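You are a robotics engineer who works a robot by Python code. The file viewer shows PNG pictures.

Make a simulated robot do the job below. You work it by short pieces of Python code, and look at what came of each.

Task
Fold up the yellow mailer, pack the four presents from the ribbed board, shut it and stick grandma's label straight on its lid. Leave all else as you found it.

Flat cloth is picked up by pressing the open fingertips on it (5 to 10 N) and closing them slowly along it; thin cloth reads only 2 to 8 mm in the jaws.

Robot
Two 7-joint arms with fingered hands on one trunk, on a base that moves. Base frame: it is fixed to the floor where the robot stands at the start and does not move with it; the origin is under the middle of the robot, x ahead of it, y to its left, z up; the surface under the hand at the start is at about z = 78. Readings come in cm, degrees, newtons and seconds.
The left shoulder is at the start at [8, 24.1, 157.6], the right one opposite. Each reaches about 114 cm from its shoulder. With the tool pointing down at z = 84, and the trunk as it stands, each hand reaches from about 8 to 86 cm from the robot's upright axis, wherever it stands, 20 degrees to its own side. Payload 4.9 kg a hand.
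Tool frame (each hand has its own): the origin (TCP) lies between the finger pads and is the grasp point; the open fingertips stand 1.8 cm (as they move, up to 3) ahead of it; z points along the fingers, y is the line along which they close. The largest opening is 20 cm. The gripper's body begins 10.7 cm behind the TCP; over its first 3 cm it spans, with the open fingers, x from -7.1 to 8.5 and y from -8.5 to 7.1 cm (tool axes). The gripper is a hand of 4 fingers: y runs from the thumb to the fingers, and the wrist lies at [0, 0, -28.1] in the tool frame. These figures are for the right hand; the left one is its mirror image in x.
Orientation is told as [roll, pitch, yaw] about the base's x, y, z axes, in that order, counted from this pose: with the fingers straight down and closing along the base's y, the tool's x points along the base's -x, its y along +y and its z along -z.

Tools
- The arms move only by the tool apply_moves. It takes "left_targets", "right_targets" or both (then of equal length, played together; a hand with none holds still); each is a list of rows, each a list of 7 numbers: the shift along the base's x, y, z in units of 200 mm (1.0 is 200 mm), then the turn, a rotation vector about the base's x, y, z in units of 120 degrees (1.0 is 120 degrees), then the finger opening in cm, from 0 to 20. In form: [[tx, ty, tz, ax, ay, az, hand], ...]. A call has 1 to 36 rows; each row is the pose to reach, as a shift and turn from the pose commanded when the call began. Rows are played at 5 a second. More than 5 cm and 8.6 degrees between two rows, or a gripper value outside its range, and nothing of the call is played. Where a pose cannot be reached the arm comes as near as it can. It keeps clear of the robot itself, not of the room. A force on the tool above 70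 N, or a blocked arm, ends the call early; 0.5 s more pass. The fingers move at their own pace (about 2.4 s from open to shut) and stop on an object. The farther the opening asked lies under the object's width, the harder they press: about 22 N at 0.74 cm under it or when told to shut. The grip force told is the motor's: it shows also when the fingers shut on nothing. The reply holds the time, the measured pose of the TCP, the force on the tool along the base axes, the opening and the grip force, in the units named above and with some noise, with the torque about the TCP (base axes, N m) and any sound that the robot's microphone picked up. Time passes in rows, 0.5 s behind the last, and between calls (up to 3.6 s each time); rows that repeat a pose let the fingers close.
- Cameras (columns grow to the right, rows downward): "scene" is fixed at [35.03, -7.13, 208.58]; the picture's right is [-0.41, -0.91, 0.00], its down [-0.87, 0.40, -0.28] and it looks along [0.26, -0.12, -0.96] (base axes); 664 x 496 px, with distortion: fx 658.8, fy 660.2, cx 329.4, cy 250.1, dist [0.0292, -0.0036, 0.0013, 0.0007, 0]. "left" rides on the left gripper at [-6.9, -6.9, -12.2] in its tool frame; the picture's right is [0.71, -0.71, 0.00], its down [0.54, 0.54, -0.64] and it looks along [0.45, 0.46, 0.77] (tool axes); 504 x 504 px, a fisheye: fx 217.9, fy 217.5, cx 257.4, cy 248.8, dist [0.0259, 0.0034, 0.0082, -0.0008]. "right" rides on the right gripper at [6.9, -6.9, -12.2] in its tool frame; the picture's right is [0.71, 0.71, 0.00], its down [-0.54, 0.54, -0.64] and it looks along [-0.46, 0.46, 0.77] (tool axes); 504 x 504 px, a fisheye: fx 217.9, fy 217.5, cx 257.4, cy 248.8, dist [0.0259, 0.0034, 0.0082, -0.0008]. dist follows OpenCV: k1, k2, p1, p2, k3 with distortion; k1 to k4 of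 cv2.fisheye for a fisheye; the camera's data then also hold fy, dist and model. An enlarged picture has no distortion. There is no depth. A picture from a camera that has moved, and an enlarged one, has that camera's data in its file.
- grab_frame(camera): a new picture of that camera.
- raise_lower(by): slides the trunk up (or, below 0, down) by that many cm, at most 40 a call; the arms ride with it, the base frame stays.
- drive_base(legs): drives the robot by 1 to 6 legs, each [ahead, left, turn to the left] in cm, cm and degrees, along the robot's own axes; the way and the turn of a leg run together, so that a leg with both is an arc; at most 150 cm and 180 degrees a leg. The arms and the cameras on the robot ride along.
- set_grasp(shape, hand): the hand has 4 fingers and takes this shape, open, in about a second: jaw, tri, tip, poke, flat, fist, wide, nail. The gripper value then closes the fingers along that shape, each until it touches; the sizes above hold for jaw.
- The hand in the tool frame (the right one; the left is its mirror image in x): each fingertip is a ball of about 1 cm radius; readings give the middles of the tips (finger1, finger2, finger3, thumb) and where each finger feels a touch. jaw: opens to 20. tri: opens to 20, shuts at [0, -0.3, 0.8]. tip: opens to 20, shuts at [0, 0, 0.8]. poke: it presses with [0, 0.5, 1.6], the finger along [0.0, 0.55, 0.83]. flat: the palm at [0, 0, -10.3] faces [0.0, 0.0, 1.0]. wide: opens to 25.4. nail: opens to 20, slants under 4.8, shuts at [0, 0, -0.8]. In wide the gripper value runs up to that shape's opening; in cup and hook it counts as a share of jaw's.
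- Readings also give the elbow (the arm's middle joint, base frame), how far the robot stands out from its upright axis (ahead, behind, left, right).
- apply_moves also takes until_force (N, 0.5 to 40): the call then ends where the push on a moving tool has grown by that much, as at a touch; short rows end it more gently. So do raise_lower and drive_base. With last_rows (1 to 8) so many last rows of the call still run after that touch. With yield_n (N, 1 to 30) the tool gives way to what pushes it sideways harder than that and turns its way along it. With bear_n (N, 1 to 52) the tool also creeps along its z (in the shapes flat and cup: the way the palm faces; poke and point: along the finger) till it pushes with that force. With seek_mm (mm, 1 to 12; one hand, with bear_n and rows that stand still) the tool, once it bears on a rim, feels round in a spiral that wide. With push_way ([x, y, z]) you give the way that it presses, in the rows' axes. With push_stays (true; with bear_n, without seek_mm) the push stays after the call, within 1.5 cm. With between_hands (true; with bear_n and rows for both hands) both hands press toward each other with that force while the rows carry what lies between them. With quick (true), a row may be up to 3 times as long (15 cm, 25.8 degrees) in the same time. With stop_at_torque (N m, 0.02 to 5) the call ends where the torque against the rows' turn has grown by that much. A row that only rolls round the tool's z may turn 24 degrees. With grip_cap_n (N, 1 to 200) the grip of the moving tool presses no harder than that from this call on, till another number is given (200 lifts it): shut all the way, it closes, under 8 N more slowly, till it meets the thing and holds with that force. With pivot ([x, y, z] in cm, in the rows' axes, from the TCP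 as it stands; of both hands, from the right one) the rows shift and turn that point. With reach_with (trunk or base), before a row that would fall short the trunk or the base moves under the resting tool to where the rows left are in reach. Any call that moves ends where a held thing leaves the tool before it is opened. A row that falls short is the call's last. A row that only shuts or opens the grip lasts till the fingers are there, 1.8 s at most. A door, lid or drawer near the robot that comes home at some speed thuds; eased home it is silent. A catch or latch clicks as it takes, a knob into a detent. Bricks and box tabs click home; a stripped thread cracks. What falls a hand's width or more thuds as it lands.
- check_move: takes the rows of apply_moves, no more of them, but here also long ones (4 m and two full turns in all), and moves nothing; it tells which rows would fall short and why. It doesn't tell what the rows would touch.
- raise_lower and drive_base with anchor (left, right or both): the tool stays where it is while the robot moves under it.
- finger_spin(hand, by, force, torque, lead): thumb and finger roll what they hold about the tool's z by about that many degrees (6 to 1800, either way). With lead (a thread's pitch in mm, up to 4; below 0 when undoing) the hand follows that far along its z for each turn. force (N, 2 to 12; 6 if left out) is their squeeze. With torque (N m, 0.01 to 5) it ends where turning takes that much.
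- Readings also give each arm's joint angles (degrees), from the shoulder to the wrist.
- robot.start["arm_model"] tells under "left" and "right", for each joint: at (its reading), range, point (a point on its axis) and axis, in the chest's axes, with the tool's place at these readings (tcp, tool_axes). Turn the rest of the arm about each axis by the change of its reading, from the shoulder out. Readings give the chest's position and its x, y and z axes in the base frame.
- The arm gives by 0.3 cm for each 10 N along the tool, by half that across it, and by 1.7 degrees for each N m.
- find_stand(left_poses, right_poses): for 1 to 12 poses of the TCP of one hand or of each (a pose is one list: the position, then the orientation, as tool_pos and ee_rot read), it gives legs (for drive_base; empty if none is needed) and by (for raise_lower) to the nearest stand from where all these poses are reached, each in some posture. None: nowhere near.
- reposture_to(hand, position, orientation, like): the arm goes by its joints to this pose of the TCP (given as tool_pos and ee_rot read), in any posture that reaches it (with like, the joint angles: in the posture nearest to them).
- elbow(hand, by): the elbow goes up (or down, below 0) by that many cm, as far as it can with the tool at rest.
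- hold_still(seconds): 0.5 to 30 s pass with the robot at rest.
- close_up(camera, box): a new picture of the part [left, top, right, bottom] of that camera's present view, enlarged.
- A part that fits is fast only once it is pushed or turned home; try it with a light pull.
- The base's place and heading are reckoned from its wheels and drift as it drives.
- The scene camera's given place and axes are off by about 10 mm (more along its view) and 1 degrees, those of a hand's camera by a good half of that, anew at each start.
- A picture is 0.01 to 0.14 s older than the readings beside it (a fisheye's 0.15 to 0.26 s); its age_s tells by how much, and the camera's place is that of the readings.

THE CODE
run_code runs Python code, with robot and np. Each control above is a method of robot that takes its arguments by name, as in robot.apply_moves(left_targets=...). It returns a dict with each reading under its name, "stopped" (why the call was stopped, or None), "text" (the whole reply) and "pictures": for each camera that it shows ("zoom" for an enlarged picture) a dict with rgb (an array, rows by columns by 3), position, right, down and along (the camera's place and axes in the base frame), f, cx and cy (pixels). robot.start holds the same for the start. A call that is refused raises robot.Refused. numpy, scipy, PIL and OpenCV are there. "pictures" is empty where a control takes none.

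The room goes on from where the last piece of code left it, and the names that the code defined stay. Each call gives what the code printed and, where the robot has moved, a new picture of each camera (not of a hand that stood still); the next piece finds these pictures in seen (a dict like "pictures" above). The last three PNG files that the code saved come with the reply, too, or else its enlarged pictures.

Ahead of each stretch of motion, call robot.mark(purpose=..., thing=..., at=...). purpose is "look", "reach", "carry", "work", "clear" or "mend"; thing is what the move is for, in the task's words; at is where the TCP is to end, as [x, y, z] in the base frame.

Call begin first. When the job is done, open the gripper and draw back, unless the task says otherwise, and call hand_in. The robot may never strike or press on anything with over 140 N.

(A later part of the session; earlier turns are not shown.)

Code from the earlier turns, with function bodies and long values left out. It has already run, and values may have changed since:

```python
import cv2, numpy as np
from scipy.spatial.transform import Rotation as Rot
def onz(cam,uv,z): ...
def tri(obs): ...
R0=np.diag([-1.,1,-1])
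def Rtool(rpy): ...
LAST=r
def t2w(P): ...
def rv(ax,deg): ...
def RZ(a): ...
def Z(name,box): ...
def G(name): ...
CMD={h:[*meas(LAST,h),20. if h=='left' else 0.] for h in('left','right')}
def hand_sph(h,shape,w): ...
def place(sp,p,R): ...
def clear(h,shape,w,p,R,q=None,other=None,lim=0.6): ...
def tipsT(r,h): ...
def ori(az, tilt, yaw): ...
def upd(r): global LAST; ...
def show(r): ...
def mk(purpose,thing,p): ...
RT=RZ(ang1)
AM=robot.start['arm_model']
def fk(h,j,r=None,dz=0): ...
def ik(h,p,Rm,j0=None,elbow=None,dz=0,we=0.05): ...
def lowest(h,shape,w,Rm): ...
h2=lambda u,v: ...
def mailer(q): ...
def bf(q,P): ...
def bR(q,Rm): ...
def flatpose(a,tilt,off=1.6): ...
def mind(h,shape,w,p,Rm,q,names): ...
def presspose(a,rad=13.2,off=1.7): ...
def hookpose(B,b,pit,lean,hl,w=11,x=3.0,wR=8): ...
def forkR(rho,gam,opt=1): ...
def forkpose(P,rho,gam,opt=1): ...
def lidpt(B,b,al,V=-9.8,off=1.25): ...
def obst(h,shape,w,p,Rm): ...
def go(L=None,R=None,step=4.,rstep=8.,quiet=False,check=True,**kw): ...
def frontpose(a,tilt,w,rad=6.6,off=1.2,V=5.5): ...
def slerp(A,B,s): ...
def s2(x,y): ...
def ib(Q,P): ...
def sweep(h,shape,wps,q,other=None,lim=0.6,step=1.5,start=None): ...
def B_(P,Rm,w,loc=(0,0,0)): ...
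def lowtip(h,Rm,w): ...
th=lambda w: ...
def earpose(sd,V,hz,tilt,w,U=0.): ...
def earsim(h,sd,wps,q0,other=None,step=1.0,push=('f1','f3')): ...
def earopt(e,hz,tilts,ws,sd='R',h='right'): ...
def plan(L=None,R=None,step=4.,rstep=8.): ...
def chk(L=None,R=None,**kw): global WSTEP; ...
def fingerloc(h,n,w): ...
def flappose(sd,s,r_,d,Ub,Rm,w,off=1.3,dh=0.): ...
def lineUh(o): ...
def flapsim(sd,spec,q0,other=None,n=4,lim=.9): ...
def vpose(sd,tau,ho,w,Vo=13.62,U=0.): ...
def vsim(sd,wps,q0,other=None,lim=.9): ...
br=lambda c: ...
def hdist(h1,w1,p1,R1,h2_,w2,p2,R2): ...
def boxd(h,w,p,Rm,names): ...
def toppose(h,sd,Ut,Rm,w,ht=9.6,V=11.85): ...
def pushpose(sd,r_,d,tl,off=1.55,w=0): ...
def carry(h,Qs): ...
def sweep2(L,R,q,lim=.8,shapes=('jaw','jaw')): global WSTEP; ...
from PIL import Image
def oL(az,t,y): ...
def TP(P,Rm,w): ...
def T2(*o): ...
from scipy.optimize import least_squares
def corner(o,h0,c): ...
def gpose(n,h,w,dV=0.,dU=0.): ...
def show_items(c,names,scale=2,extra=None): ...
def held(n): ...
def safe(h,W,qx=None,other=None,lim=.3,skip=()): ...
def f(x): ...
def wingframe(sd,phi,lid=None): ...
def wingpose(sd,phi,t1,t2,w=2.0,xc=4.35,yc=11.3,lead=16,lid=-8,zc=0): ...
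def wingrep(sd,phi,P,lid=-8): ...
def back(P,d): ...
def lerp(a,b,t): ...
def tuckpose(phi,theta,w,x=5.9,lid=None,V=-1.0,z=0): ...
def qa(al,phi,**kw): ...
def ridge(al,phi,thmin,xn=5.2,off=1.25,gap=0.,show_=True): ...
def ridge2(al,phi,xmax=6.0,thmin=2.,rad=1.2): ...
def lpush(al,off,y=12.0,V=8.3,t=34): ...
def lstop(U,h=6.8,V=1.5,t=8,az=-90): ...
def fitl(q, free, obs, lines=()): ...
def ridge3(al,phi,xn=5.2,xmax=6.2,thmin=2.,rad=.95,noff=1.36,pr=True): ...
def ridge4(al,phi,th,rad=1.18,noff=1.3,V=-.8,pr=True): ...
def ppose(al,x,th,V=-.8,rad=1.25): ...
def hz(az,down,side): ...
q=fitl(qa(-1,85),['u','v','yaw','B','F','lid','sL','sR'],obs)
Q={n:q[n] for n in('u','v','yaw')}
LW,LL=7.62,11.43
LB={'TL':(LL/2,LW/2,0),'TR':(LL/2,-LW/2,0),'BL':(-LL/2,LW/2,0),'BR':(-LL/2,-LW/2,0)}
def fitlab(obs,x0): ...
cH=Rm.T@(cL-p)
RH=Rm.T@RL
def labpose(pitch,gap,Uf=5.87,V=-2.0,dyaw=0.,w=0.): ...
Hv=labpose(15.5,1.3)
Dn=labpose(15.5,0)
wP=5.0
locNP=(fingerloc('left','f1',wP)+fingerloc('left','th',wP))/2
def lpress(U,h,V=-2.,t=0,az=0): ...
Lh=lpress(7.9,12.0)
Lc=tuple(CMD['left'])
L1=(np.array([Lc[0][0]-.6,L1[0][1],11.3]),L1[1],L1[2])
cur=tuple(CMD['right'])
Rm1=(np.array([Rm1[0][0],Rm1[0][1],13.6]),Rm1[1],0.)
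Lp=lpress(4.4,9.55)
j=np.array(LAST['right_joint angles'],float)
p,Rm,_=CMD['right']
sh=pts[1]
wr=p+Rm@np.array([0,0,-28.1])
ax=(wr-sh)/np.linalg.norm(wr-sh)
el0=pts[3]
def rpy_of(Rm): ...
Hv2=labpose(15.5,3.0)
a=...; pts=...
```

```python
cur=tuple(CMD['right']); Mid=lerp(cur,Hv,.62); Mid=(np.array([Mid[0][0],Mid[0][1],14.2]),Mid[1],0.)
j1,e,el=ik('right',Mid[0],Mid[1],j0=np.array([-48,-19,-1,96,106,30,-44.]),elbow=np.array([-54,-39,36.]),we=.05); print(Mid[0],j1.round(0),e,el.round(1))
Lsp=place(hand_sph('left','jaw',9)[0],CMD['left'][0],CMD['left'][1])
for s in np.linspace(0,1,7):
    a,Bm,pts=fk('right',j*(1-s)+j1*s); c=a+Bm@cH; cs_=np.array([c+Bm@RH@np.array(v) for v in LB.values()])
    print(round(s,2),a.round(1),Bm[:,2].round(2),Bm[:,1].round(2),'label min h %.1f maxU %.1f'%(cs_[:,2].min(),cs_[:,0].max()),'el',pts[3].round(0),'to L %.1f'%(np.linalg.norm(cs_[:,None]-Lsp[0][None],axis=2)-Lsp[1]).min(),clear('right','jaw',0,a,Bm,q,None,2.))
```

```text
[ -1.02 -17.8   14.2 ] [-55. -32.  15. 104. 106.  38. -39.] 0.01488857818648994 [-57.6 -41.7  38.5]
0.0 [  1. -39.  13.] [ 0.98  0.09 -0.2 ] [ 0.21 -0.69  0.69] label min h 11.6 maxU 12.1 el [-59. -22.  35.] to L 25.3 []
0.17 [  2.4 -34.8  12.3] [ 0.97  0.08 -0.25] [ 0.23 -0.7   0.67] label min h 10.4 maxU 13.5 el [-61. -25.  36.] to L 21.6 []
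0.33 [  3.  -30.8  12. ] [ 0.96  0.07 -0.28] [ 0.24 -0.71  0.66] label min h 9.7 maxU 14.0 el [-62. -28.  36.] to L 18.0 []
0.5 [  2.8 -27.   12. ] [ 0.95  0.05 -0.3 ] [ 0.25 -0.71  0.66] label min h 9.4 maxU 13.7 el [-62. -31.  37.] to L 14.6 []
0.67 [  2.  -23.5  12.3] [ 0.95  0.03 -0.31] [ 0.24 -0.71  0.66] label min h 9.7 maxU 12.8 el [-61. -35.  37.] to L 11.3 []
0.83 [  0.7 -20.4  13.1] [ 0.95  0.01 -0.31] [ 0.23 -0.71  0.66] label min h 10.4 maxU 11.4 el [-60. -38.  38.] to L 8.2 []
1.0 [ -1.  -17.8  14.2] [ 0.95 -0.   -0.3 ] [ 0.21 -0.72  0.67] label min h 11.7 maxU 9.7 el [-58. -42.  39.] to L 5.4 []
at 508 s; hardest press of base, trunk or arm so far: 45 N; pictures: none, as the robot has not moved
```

```python
Mid=(np.array([-1.0,-18.5,15.0]),Mid[1],0.)
j1,e,el=ik('right',Mid[0],Mid[1],j0=np.array([-48,-19,-1,96,106,30,-44.]),elbow=np.array([-55,-36.5,36.]),we=.05); print(j1.round(0),e,el.round(1))
print(min((fk('right',j*(1-s)+j1*s)[0]+fk('right',j*(1-s)+j1*s)[1]@(cH+RH@np.array(LB['TR'])))[2] for s in np.linspace(0,1,11)))
mk('carry',"grandma's label",Hv[0])
r=robot.reposture_to(hand='right',position=[float(x) for x in t2w(Mid[0])],orientation=rpy_of(Mid[1]),like=[float(x) for x in j1])
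upd(r); show(r)
Lh=lpress(7.9,12.0); Lc=tuple(CMD['left']); L1=lerp(Lc,Lh,.55); L1=(np.array([Lc[0][0]-.5,L1[0][1],11.6]),L1[1],L1[2])
Rm1=lerp(tuple(CMD['right']),Hv,.5)
chk(L=[L1,Lh,Lh],R=[Rm1,Hv,Dn])
```

```text
[-47. -32.  13. 106. 105.  33. -43.] 0.01802944077657317 [-60.  -39.8  38.4]
10.482301817230795
t 512.1 stopped: None trunk 156.52
left jaw p [15.89 -2.15  8.07] z [-0.   -0.05 -1.  ] y [ 0.67 -0.74  0.03] F [ 0.31 -0.52  0.3 ] w 8.99 g 0.0 
    j [-11.9, 30.8, -17.7, 58.0, 11.3, -86.3, -21.5] elbow [-21.22  17.13  41.73]
right jaw p [ -1.02 -18.51  14.91] z [ 0.95 -0.   -0.3 ] y [ 0.21 -0.72  0.66] F [-0.37 -0.15 -0.1 ] w 0.58 g 16.1 
    j [-43.1, -31.9, 10.8, 106.1, 104.6, 31.1, -43.5] elbow [-60.93 -38.54  38.69]
  > right_touch: [[0.45, -0.1, 0.84], [-0.02, 0.35, 0.71], [-0.54, 0.13, 0.75], [0.16, -0.54, 0.72]]
  > hardest press of base, trunk or arm so far: 45 N
every row is in reach
at 512 s; hardest press of base, trunk or arm so far: 45 N; pictures: scene, right
```

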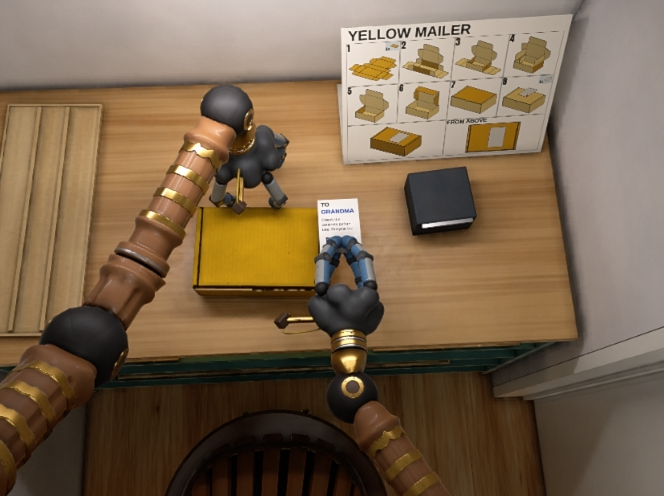

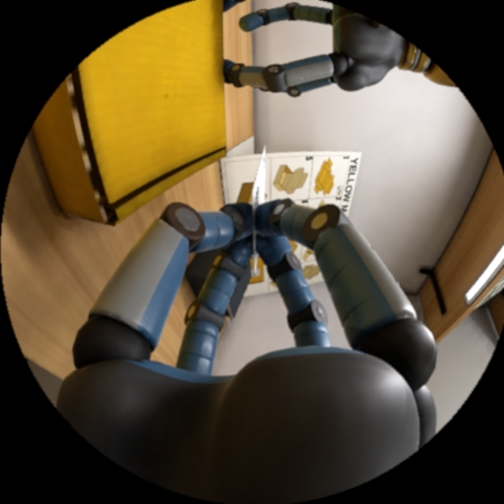

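```python
def labdist(pr,Rr,pl,Rl,wl_):
    c=pr+Rr@cH; RLx=Rr@RH; C,rr=place(hand_sph('left','jaw',wl_)[0],pl,Rl); Lc_=(C-c)@RLx
    d=np.linalg.norm(np.c_[np.maximum(np.abs(Lc_[:,0])-LL/2,0),np.maximum(np.abs(Lc_[:,1])-LW/2,0),Lc_[:,2]],axis=1)-rr; return d.min()
pl=plan([L1,Lh],[Rm1,Hv],3.5,7)
ds=[labdist(b[0],b[1],a[0],a[1],a[2]) for a,b in zip(pl['left'],pl['right'])]; print(np.round(ds,1)); assert min(ds)>1.2
sweep2([L1,Lh],[Rm1,Hv],q,lim=1.0)
mk('carry',"grandma's label",Hv[0])
r=go(L=[L1,Lh],R=[Rm1,Hv],step=3.5,rstep=7)
zs=Z('scene',[185,185,335,305]); Image.fromarray(zs['rgb']).resize((1328,996)).save('a.png')
zr=Z('right',[165,75,345,255]); Image.fromarray(zr['rgb']).resize((1008,1008)).save('b.png')
zl=Z('left',[130,20,380,230]); Image.fromarray(zl['rgb']).resize((1008,1008)).save('c.png'); print(Hv[0])
```

```text
[3.8 2.4 2.  1.9 2.  2.4]
0 ['L:B/th2 0.6', 'L:lid/th2 0.6']
1 []
t 514.5 stopped: None trunk 156.57
left jaw p [12.4  -5.32 13.  ] z [ 0.01 -0.   -1.  ] y [ 0.67 -0.75  0.01] F [-0.13  0.06 -0.1 ] w 5.09 g 0.1 
    j [-14.3, 27.9, -19.1, 69.5, 9.0, -95.5, -15.9] elbow [-23.36  16.68  40.88]
right jaw p [-2.5  -4.81 12.65] z [ 0.93 -0.06 -0.36] y [ 0.21 -0.73  0.65] F [ 0.22 -0.02 -0.1 ] w 0.58 g 15.7 
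    j [-43.2, -20.6, -4.2, 98.9, 106.2, 49.8, -46.7] elbow [-55.61 -32.33  35.36]
  > right_touch: [[0.5, -0.1, 0.76], [0.05, 0.43, 0.7], [-0.56, 0.09, 0.67], [0.17, -0.61, 0.65]]
  > left joints allow a turn about the tool's z of: [170.0, -200.0]
  > right joints allow a turn about the tool's z of: [220.0, -130.0]
  > hardest press of base, trunk or arm so far: 45 N
[-2.46 -4.76 12.38]
at 515 s; hardest press of base, trunk or arm so far: 45 N; pictures: scene, right, left, a.png, b.png, c.png
```

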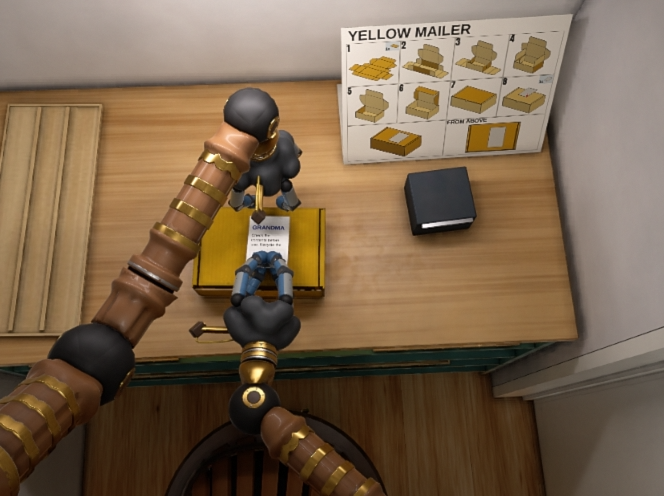

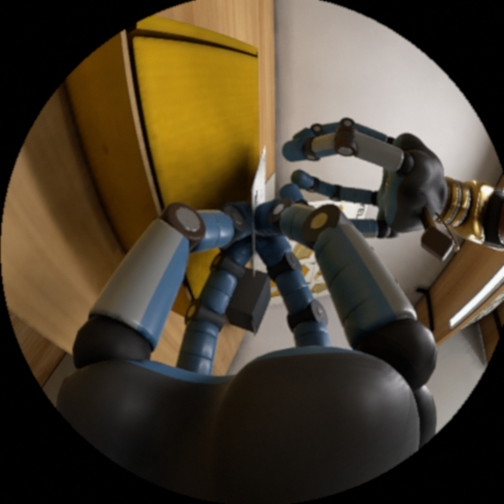

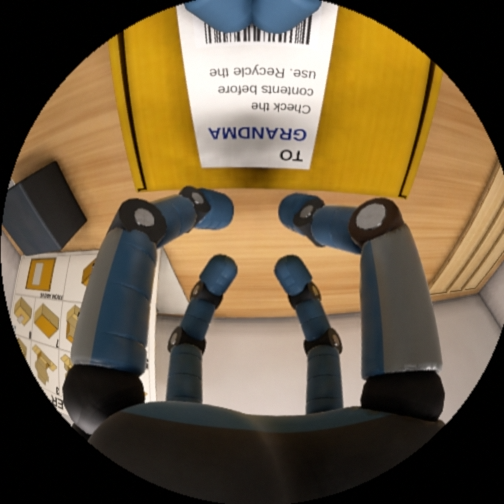

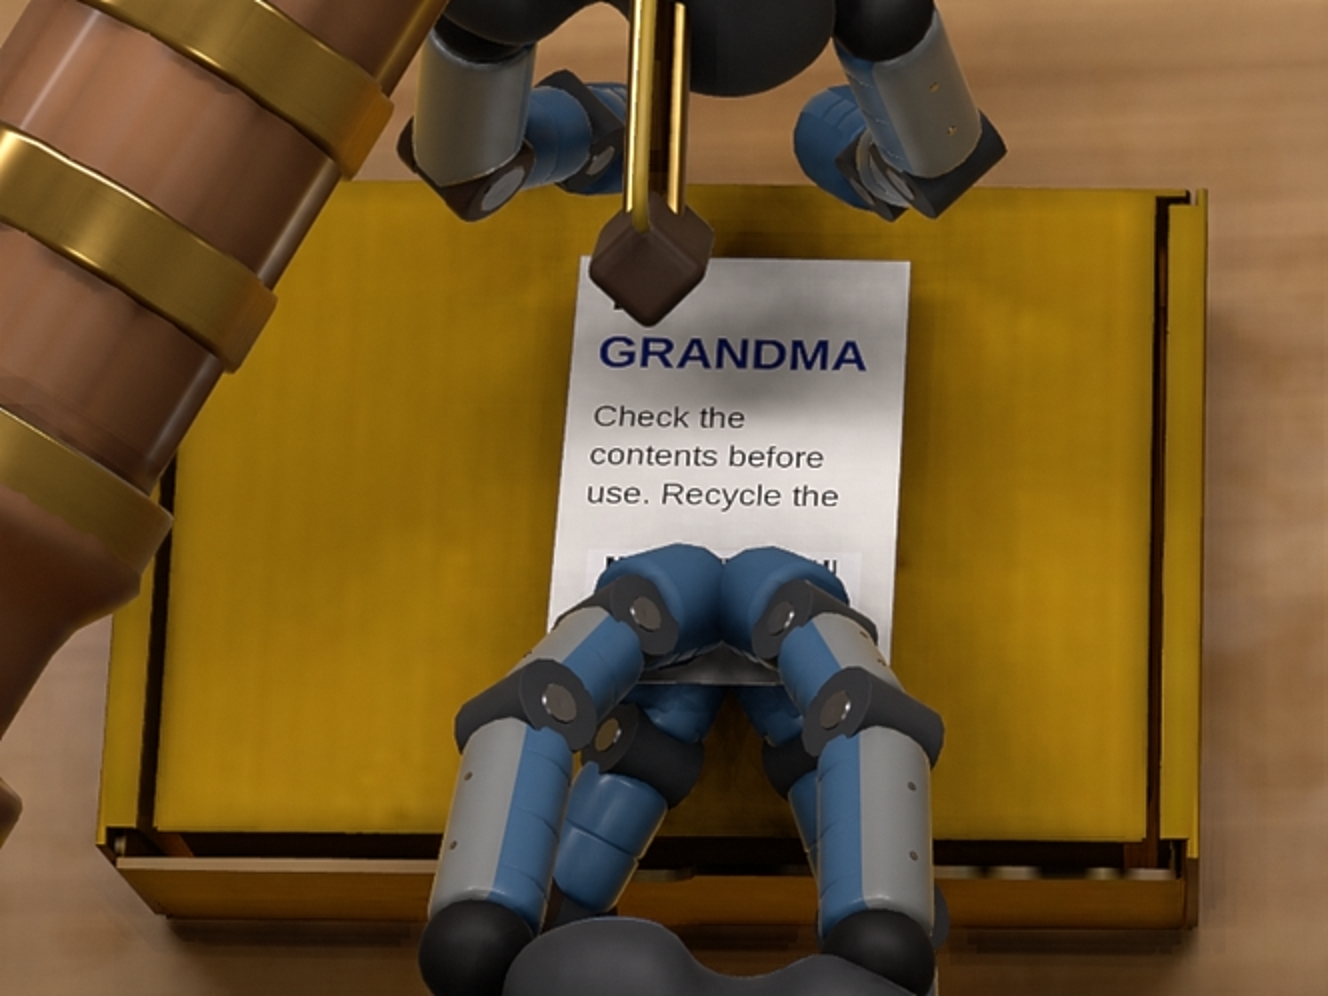

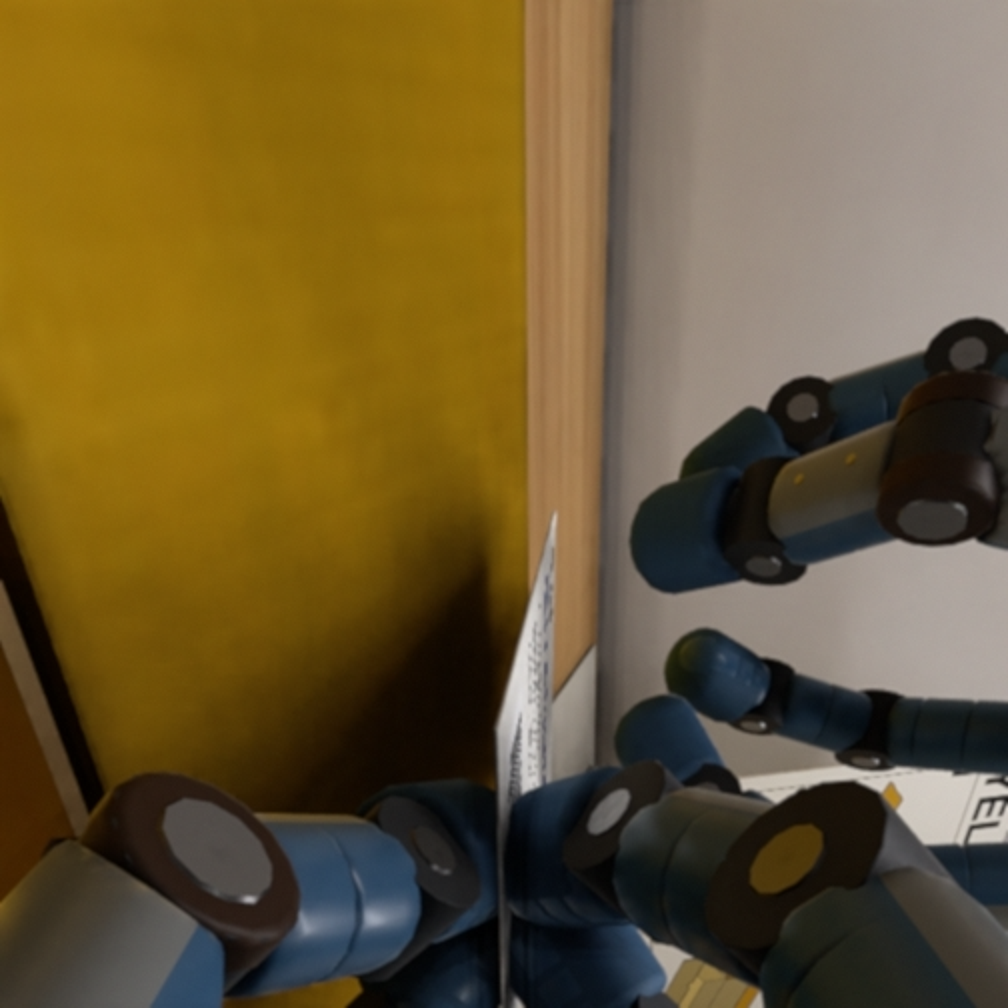

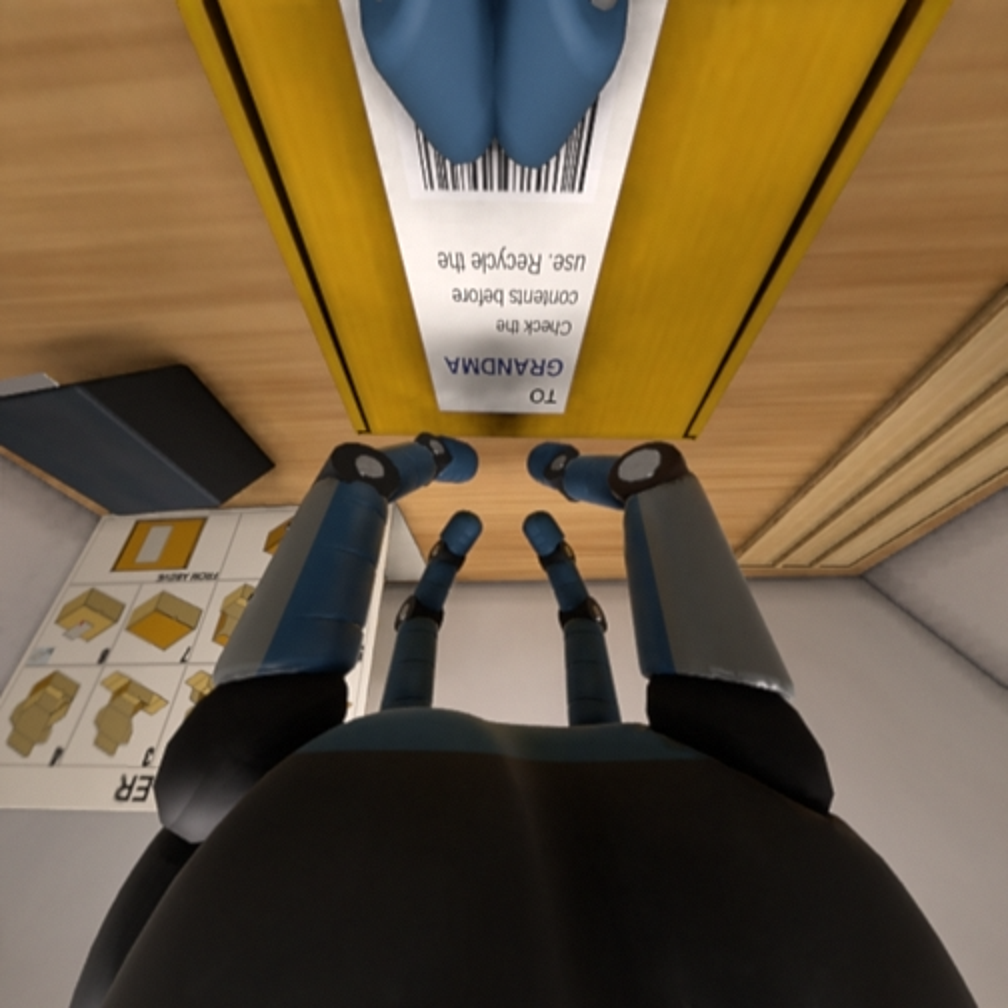

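```python
o=[(zs,'TL',np.array([581,256])/2),(zs,'TR',np.array([910,262])/2),(zr,'TL',np.array([556,512])/2),(zr,'BL',np.array([497,727])/2),(zl,'TL',np.array([565,413])/2),(zl,'TR',np.array([440,410])/2)]
cL,RL=fitlab(o,np.array([2,-5,11,-3,15,0.]))
print('in box',[ib(Q,cL+RL@np.array(v)).round(2) for v in LB.values()],'box yaw',Q['yaw'])
p,Rm,_=CMD['right']; print('from hand',[ib(Q,p+Rm@(cH+RH@np.array(v))).round(2) for v in LB.values()])
print('back right top',ib(Q,tri([(zs,np.array([1188,192])/2),(zl,np.array([359,433])/2)])[0]), 'back left (left cam @7.95)',ib(Q,onz(zl,np.array([694,437])/2,7.95)),ib(Q,onz(zl,np.array([359,433])/2,7.95)))
cr=G('right'); print('lid front-left',*[np.round(x,2) for x in (lambda t:(ib(Q,t[0]),t[1]))(tri([(zs,np.array([154,831])/2),(cr,np.array([133.5,37.5]))]))])
```

```text
centre [ 2.27 -4.86 10.98] yaw,pitch(down),roll [-3.37 15.46 -0.48] res [ 1.3  1.3  1.4 -0.   1.2 -3.6 -0.   0.  -2.1 -0.6 -1.2 -0.1]
in box [array([5.63, 1.84, 9.42]), array([ 5.62, -5.78,  9.49]), array([-5.39,  1.88, 12.47]), array([-5.4 , -5.74, 12.53])] box yaw -3.1381201204836127
from hand [array([5.83, 1.73, 9.48]), array([ 5.83, -5.89,  9.5 ]), array([-5.18,  1.75, 12.56]), array([-5.18, -5.87, 12.58])]
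back right top [  7.86 -12.11   8.15] back left (left cam @7.95) [ 7.8  12.22  7.95] [  7.92 -12.24   7.95]
lid front-left [-7.55 11.24  7.28] [0.06 0.06]
at 515 s; hardest press of base, trunk or arm so far: 45 N; pictures: none, as the robot has not moved
```

```python
p,Rm,_=CMD['right']
Rd=(p+RZ(Q['yaw'])@np.array([.22,-.03,-1.48]),Rm,0.)
La=lpress(5.6,11.3); Lb=lpress(4.4,9.95)
mk('carry',"grandma's label",Rd[0])
r=go(L=[La,Lb],R=[lerp(tuple(CMD['right']),Rd,.7),Rd],step=1.2,until_force=4,quiet=True); print(r['stopped'])
mk('work',"grandma's label",Lb[0]-np.array([0,0,.4]))
r=go(L=[tuple(CMD['left'])]*5,bear_n=4,push_way=[0,0,-1],push_stays=True)
print([ib(Q,t).round(2) for t in tipsT(LAST,'left')],[ib(Q,t).round(2) for t in tipsT(LAST,'right')])
zr=Z('right',[165,75,345,255]); Image.fromarray(zr['rgb']).resize((1008,1008)).save('a.png')
```

```text
None
t 518.2 stopped: None trunk 156.57
left jaw p [ 9.12 -5.46 10.51] z [-0.01  0.01 -1.  ] y [ 0.67 -0.75 -0.01] F [0.11 0.26 2.6 ] w 5.09 g 0.1 
    j [-14.7, 24.3, -19.7, 71.7, 7.9, -95.1, -14.7] elbow [-25.68  17.01  39.59]
right jaw p [-2.29 -4.69 11.11] z [ 0.93 -0.06 -0.36] y [ 0.21 -0.73  0.65] F [-0.63 -0.04 -0.9 ] w 0.53 g 15.2 
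    j [-43.0, -19.6, -4.1, 95.8, 104.6, 49.0, -44.3] elbow [-54.91 -31.45  35.24]
  > left_mean force: [0.14, 0.25, 3.19]
  > left_still pressing with: 4
  > left_touch: [[-3.28, -0.7, 1.88], -, -, [-0.6, -3.59, 1.92]]
  > right_mean force: [-0.22, 0.06, -0.62]
  > right_touch: [[0.58, -0.08, 0.7], [-0.15, 0.38, 0.66], [-0.61, 0.1, 0.74], [0.19, -0.62, 0.7]]
  > left joints allow a turn about the tool's z of: [190.0, -200.0]
  > hardest press of base, trunk or arm so far: 45 N
[array([ 4.54, -4.44,  9.7 ]), array([ 9.46, -4.65,  9.68]), array([9.45, 0.34, 9.71]), array([4.63, 0.26, 9.79])] [array([-3.63, -1.32, 11.55]), array([-3.66, -2.66, 11.58]), array([-4.05, -2.84, 10.09]), array([-4.02, -1.32, 10.11])]
at 518 s; hardest press of base, trunk or arm so far: 45 N; pictures: scene, right, left, a.png
```

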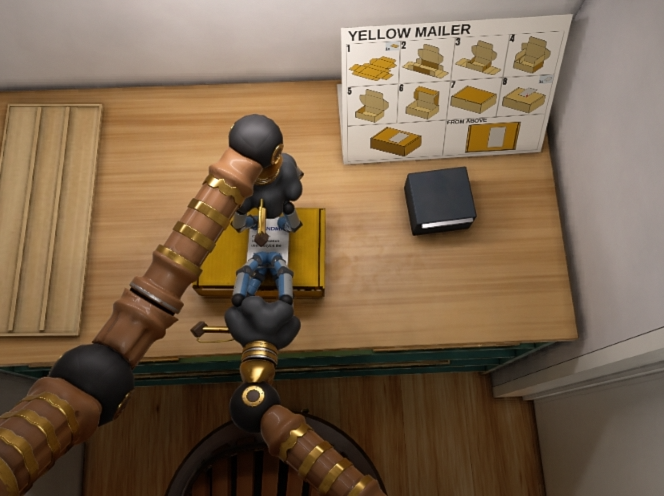

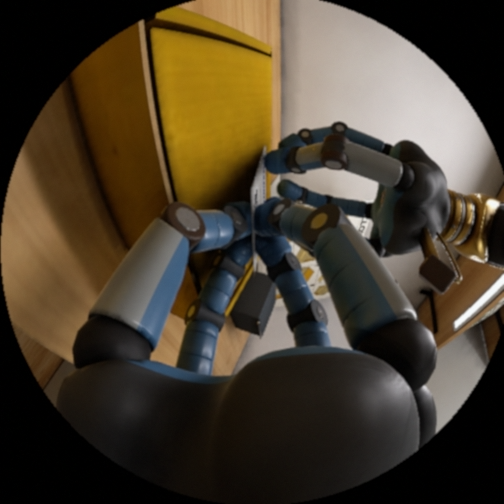

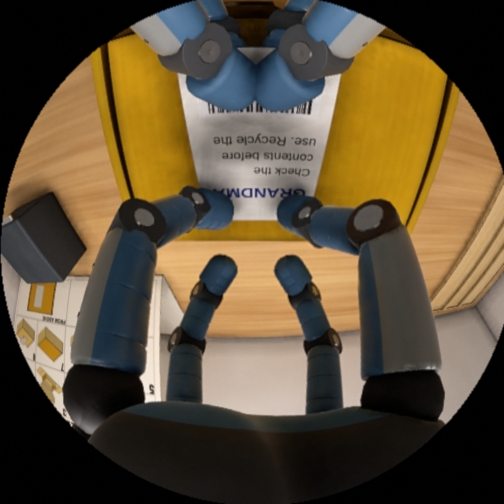

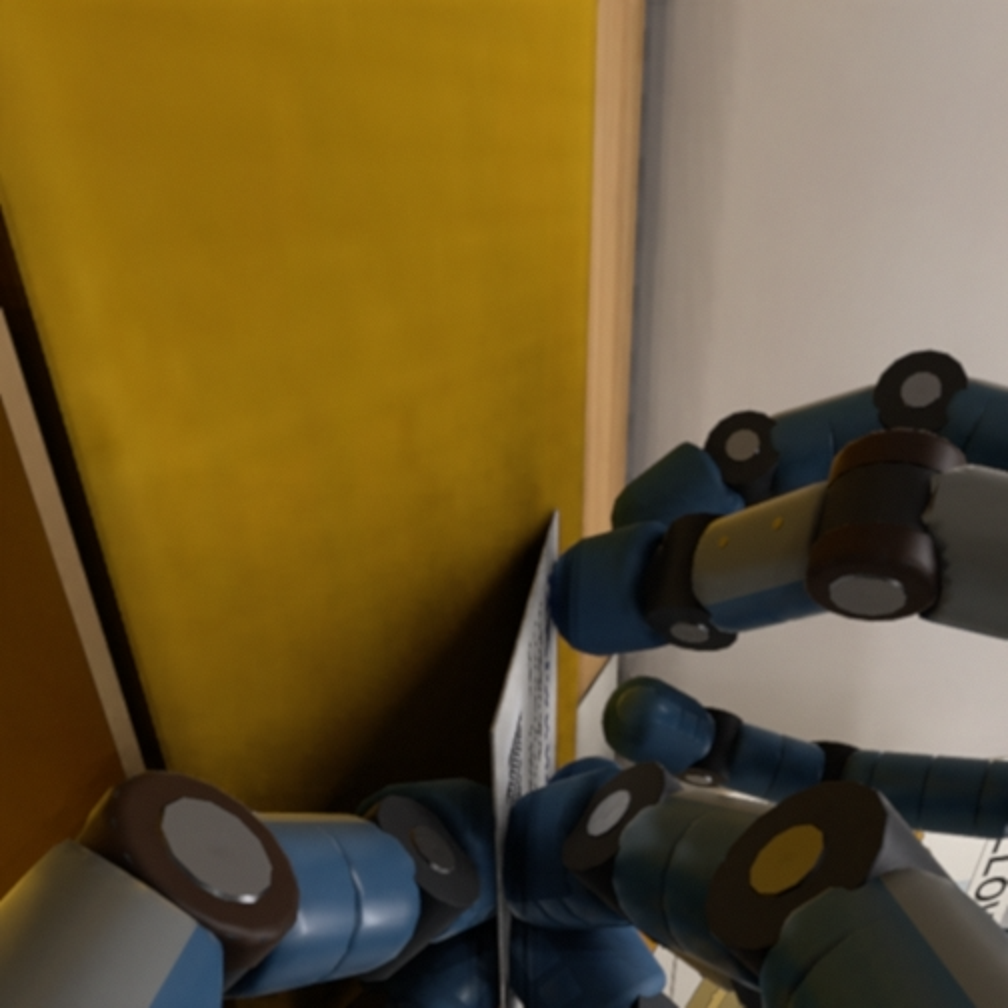

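```python
p,Rm,_=CMD['right']; bk=RZ(Q['yaw'])@np.array([-1,0,0.])
W0=(p+np.array([0,0,.1]),Rm,1.7); W1=(p+bk*1.5+np.array([0,0,.1]),Rm,1.7); W2=(p+bk*4.+np.array([0,0,.2]),Rm,1.7); W3=(p+bk*6.5+np.array([0,0,1.]),Rm,1.7)
mk('clear',"grandma's label",W3[0])
WSTEP=100
r=go(R=[W0,W0,W1,W2,W3],step=[1,1,.6,.6,1.4])
WSTEP=1
print([ib(Q,t).round(2) for t in tipsT(LAST,'left')])
cl=G('left'); Image.fromarray(cl['rgb']).resize((1008,1008)).save('a.png')
zr=Z('right',[145,55,325,235]); Image.fromarray(zr['rgb']).resize((1008,1008)).save('b.png')
zs=Z('scene',[185,185,335,305]); Image.fromarray(zs['rgb']).resize((1328,996)).save('c.png')
```

```text
t 521.1 stopped: None trunk 156.51
left jaw p [ 9.07 -5.22 10.02] z [-0.01  0.01 -1.  ] y [ 0.67 -0.75 -0.01] F [-1.43  0.08  5.7 ] w 5.03 g 0.0 
    j [-14.7, 24.2, -19.7, 71.2, 7.9, -94.4, -14.8] elbow [-25.87  17.06  39.53]
right jaw p [-8.74 -4.32 12.04] z [ 0.93 -0.06 -0.36] y [ 0.2  -0.73  0.65] F [-0.17  0.15  0.  ] w 1.65 g 0.1 
    j [-44.7, -24.7, -9.2, 100.3, 102.1, 55.2, -41.5] elbow [-57.91 -34.48  36.32]
  > left_still pressing with: 4
  > left_touch: [[-3.19, 0.59, 1.91], -, -, [0.61, -3.66, 1.91]]
  > right joints allow a turn about the tool's z of: [210.0, -130.0]
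  > hardest press of base, trunk or arm so far: 45 N
[array([ 4.47, -4.34,  9.33]), array([ 9.4 , -4.42,  9.19]), array([9.39, 0.58, 9.22]), array([4.39, 0.56, 9.36])]
at 521 s; hardest press of base, trunk or arm so far: 45 N; pictures: scene, right, left, a.png, b.png, c.png
```

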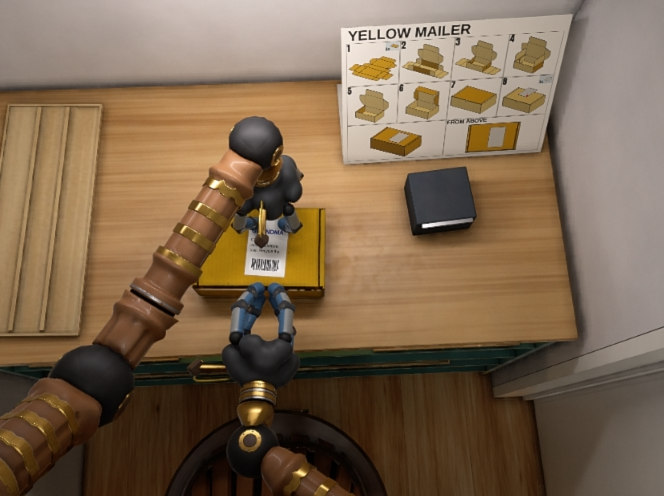

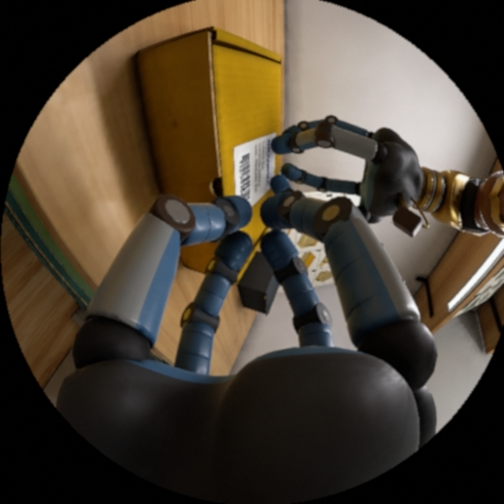

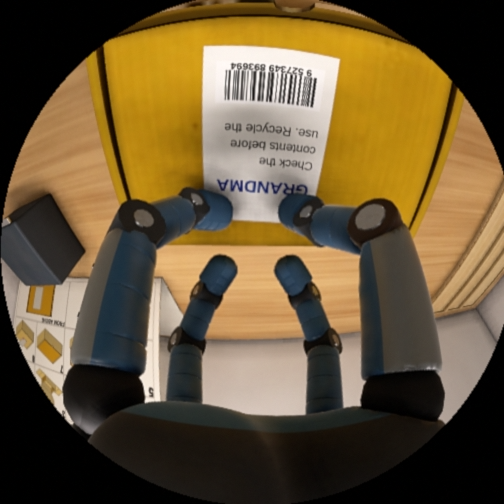

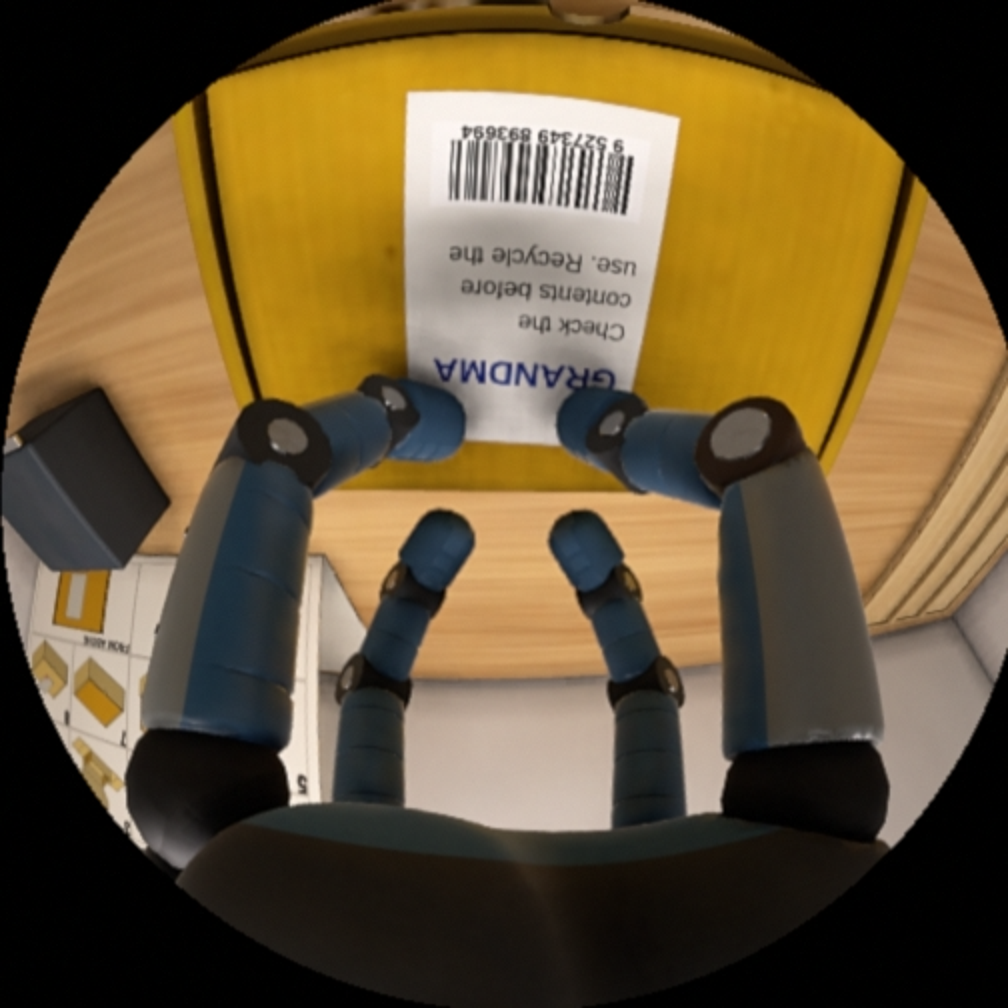

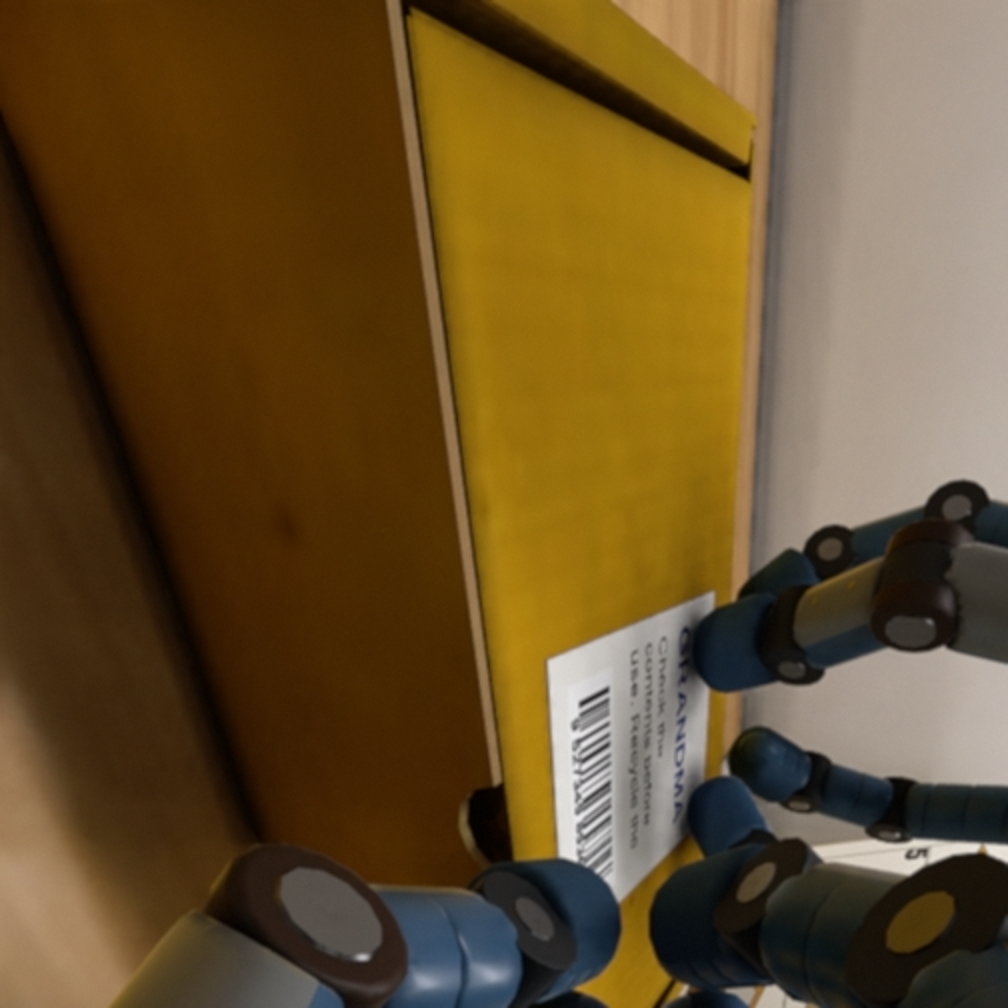

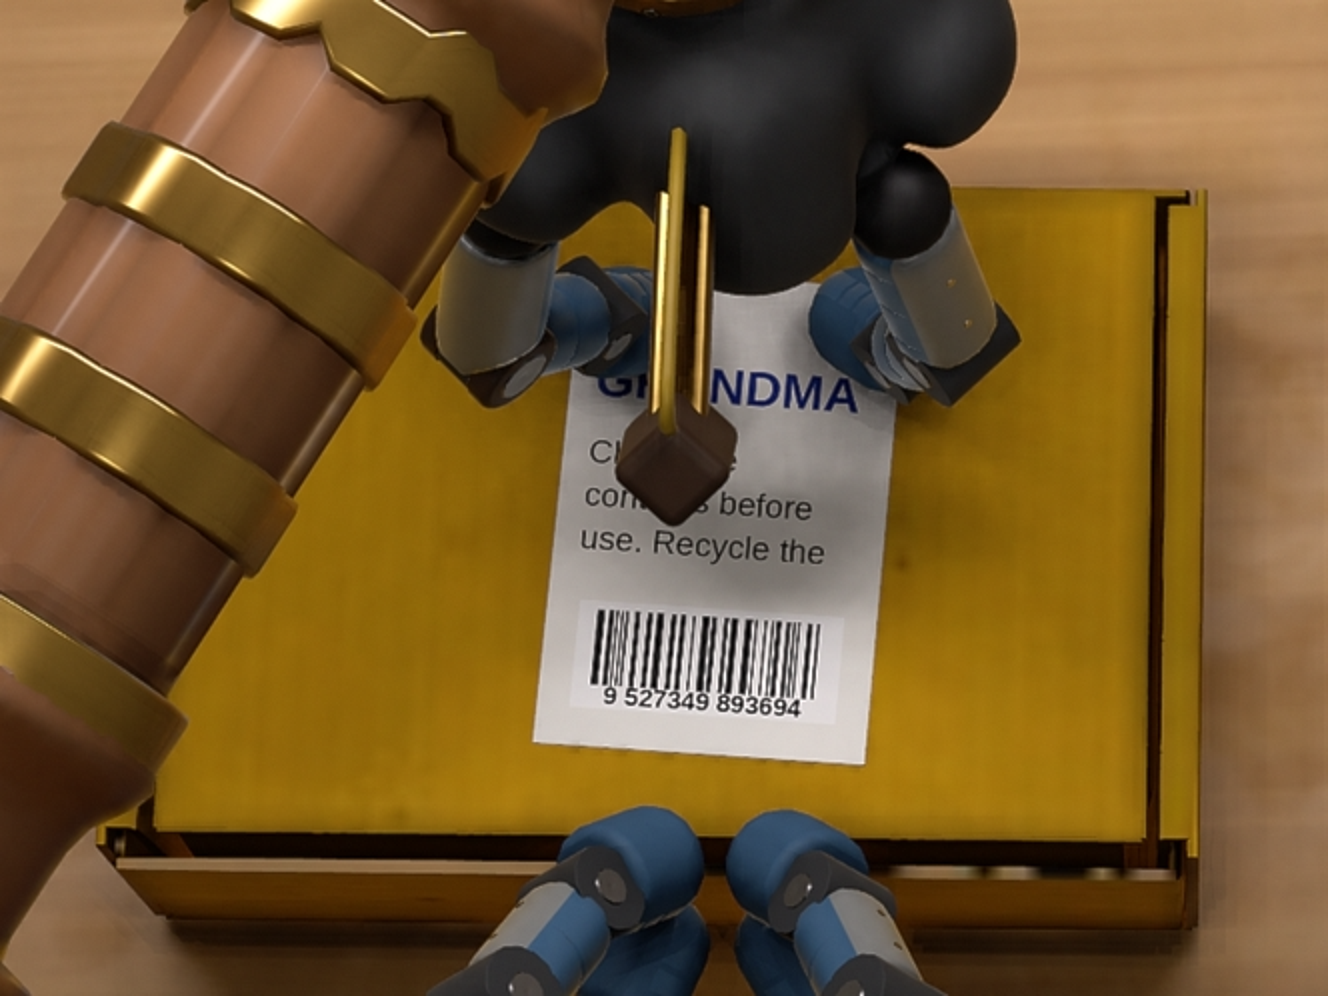

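```python
o=[(zs,'BL',np.array([533,742])/2),(zs,'BR',np.array([865,765])/2),(zr,'TL',np.array([714,591])/2),(zr,'BL',np.array([547,659])/2),(cl,'BR',np.array([407,92])/2),(cl,'BL',np.array([680,118])/2)]
cL,RL=fitlab(o,np.array([2,-5,7.7,-6,-2,0.]))
print('in box',[ib(Q,cL+RL@np.array(v)).round(2) for v in LB.values()],'box yaw',Q['yaw'])
def ang(c,a,b,ha,hb):
    A=onz(c,np.array(a)/2,ha);B=onz(c,np.array(b)/2,hb); d=B-A; return np.degrees(np.arctan2(d[1],d[0])).round(2),np.linalg.norm(d).round(2),ib(Q,A).round(2),ib(Q,B).round(2)
print('lid front',ang(zs,(154,831),(1145,841),7.35,7.35)); print('label near',ang(zs,(533,742),(865,765),7.5,7.5))
print('lid right',ang(zs,(1145,841),(1155,197),7.35,8.0)); print('label right',ang(zs,(865,765),(897,404),7.5,7.85)); print('label left',ang(zs,(533,742),(571,370),7.5,7.85))
```

```text
centre [ 2.18 -4.4   7.88] yaw,pitch(down),roll [-6.78 -1.39 -0.92] res [ 0.6 -0.3  0.4 -0.3  0.  -0.4 -0.4  1.3  1.1 -0.9  1.3  0.9]
in box [array([5.95, 1.94, 7.96]), array([ 5.46, -5.66,  8.08]), array([-5.46,  2.67,  7.68]), array([-5.95, -4.94,  7.8 ])] box yaw -3.1381201204836127
lid front (np.float64(-93.08), np.float64(22.61), array([-7.58, 11.29,  7.35]), array([ -7.56, -11.32,   7.35]))
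label near (np.float64(-96.57), np.float64(7.63), array([-5.42,  2.72,  7.5 ]), array([-5.88, -4.89,  7.5 ]))
lid right (np.float64(-3.18), np.float64(15.39), array([ -7.56, -11.32,   7.35]), array([  7.82, -11.33,   8.  ]))
label right (np.float64(-6.56), np.float64(8.59), array([-5.88, -4.89,  7.5 ]), array([ 2.69, -5.4 ,  7.85]))
label left (np.float64(-6.45), np.float64(8.88), array([-5.42,  2.72,  7.5 ]), array([3.43, 2.21, 7.85]))
at 521 s; hardest press of base, trunk or arm so far: 45 N; pictures: none, as the robot has not moved
```

```python
p,Rm,w=CMD['left']; c=p+Rm@locNP
def tw(a): return (c+RZ(a)@(p-c),RZ(a)@Rm,w)
mk('mend',"grandma's label",tw(3.6)[0])
r=go(L=[tw(.9),tw(1.8),tw(2.7),tw(3.6),tw(3.6)],bear_n=3,push_way=[0,0,-1],push_stays=True)
print(r['left_moment'] if 'left_moment' in r else [l for l in r['text'].split('\n') if 'mom' in l])
print([ib(Q,t).round(2) for t in tipsT(LAST,'left')])
zs2=Z('scene',[185,185,335,305]); Image.fromarray(zs2['rgb']).resize((1328,996)).save('a.png')
```

```text
t 522.3 stopped: None trunk 156.51
left jaw p [ 9.04 -5.22  9.97] z [-0.  0. -1.] y [ 0.71 -0.7  -0.  ] F [-0.82 -0.65  2.6 ] w 4.99 g 0.0 
    j [-15.0, 23.9, -19.1, 71.6, 7.5, -94.4, -11.5] elbow [-26.29  17.02  39.53]
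right jaw p [-8.73 -4.32 12.02] z [ 0.93 -0.06 -0.36] y [ 0.21 -0.73  0.65] F [-0.26  0.11  0.3 ] w 1.65 g 0.1 
    j [-44.6, -24.6, -9.2, 100.2, 102.0, 55.2, -41.5] elbow [-57.91 -34.48  36.32]
  > left_still pressing with: 3
  > left_touch: [[-3.47, 0.53, 2.01], -, -, -]
  > left joints allow a turn about the tool's z of: [190.0, -200.0]
  > hardest press of base, trunk or arm so far: 45 N
[-0.04, 0.08, -0.01]
[array([ 4.56, -4.56,  9.15]), array([ 9.53, -4.26,  9.16]), array([9.2 , 0.72, 9.17]), array([4.21, 0.39, 9.29])]
at 522 s; hardest press of base, trunk or arm so far: 45 N; pictures: scene, left, a.png
```

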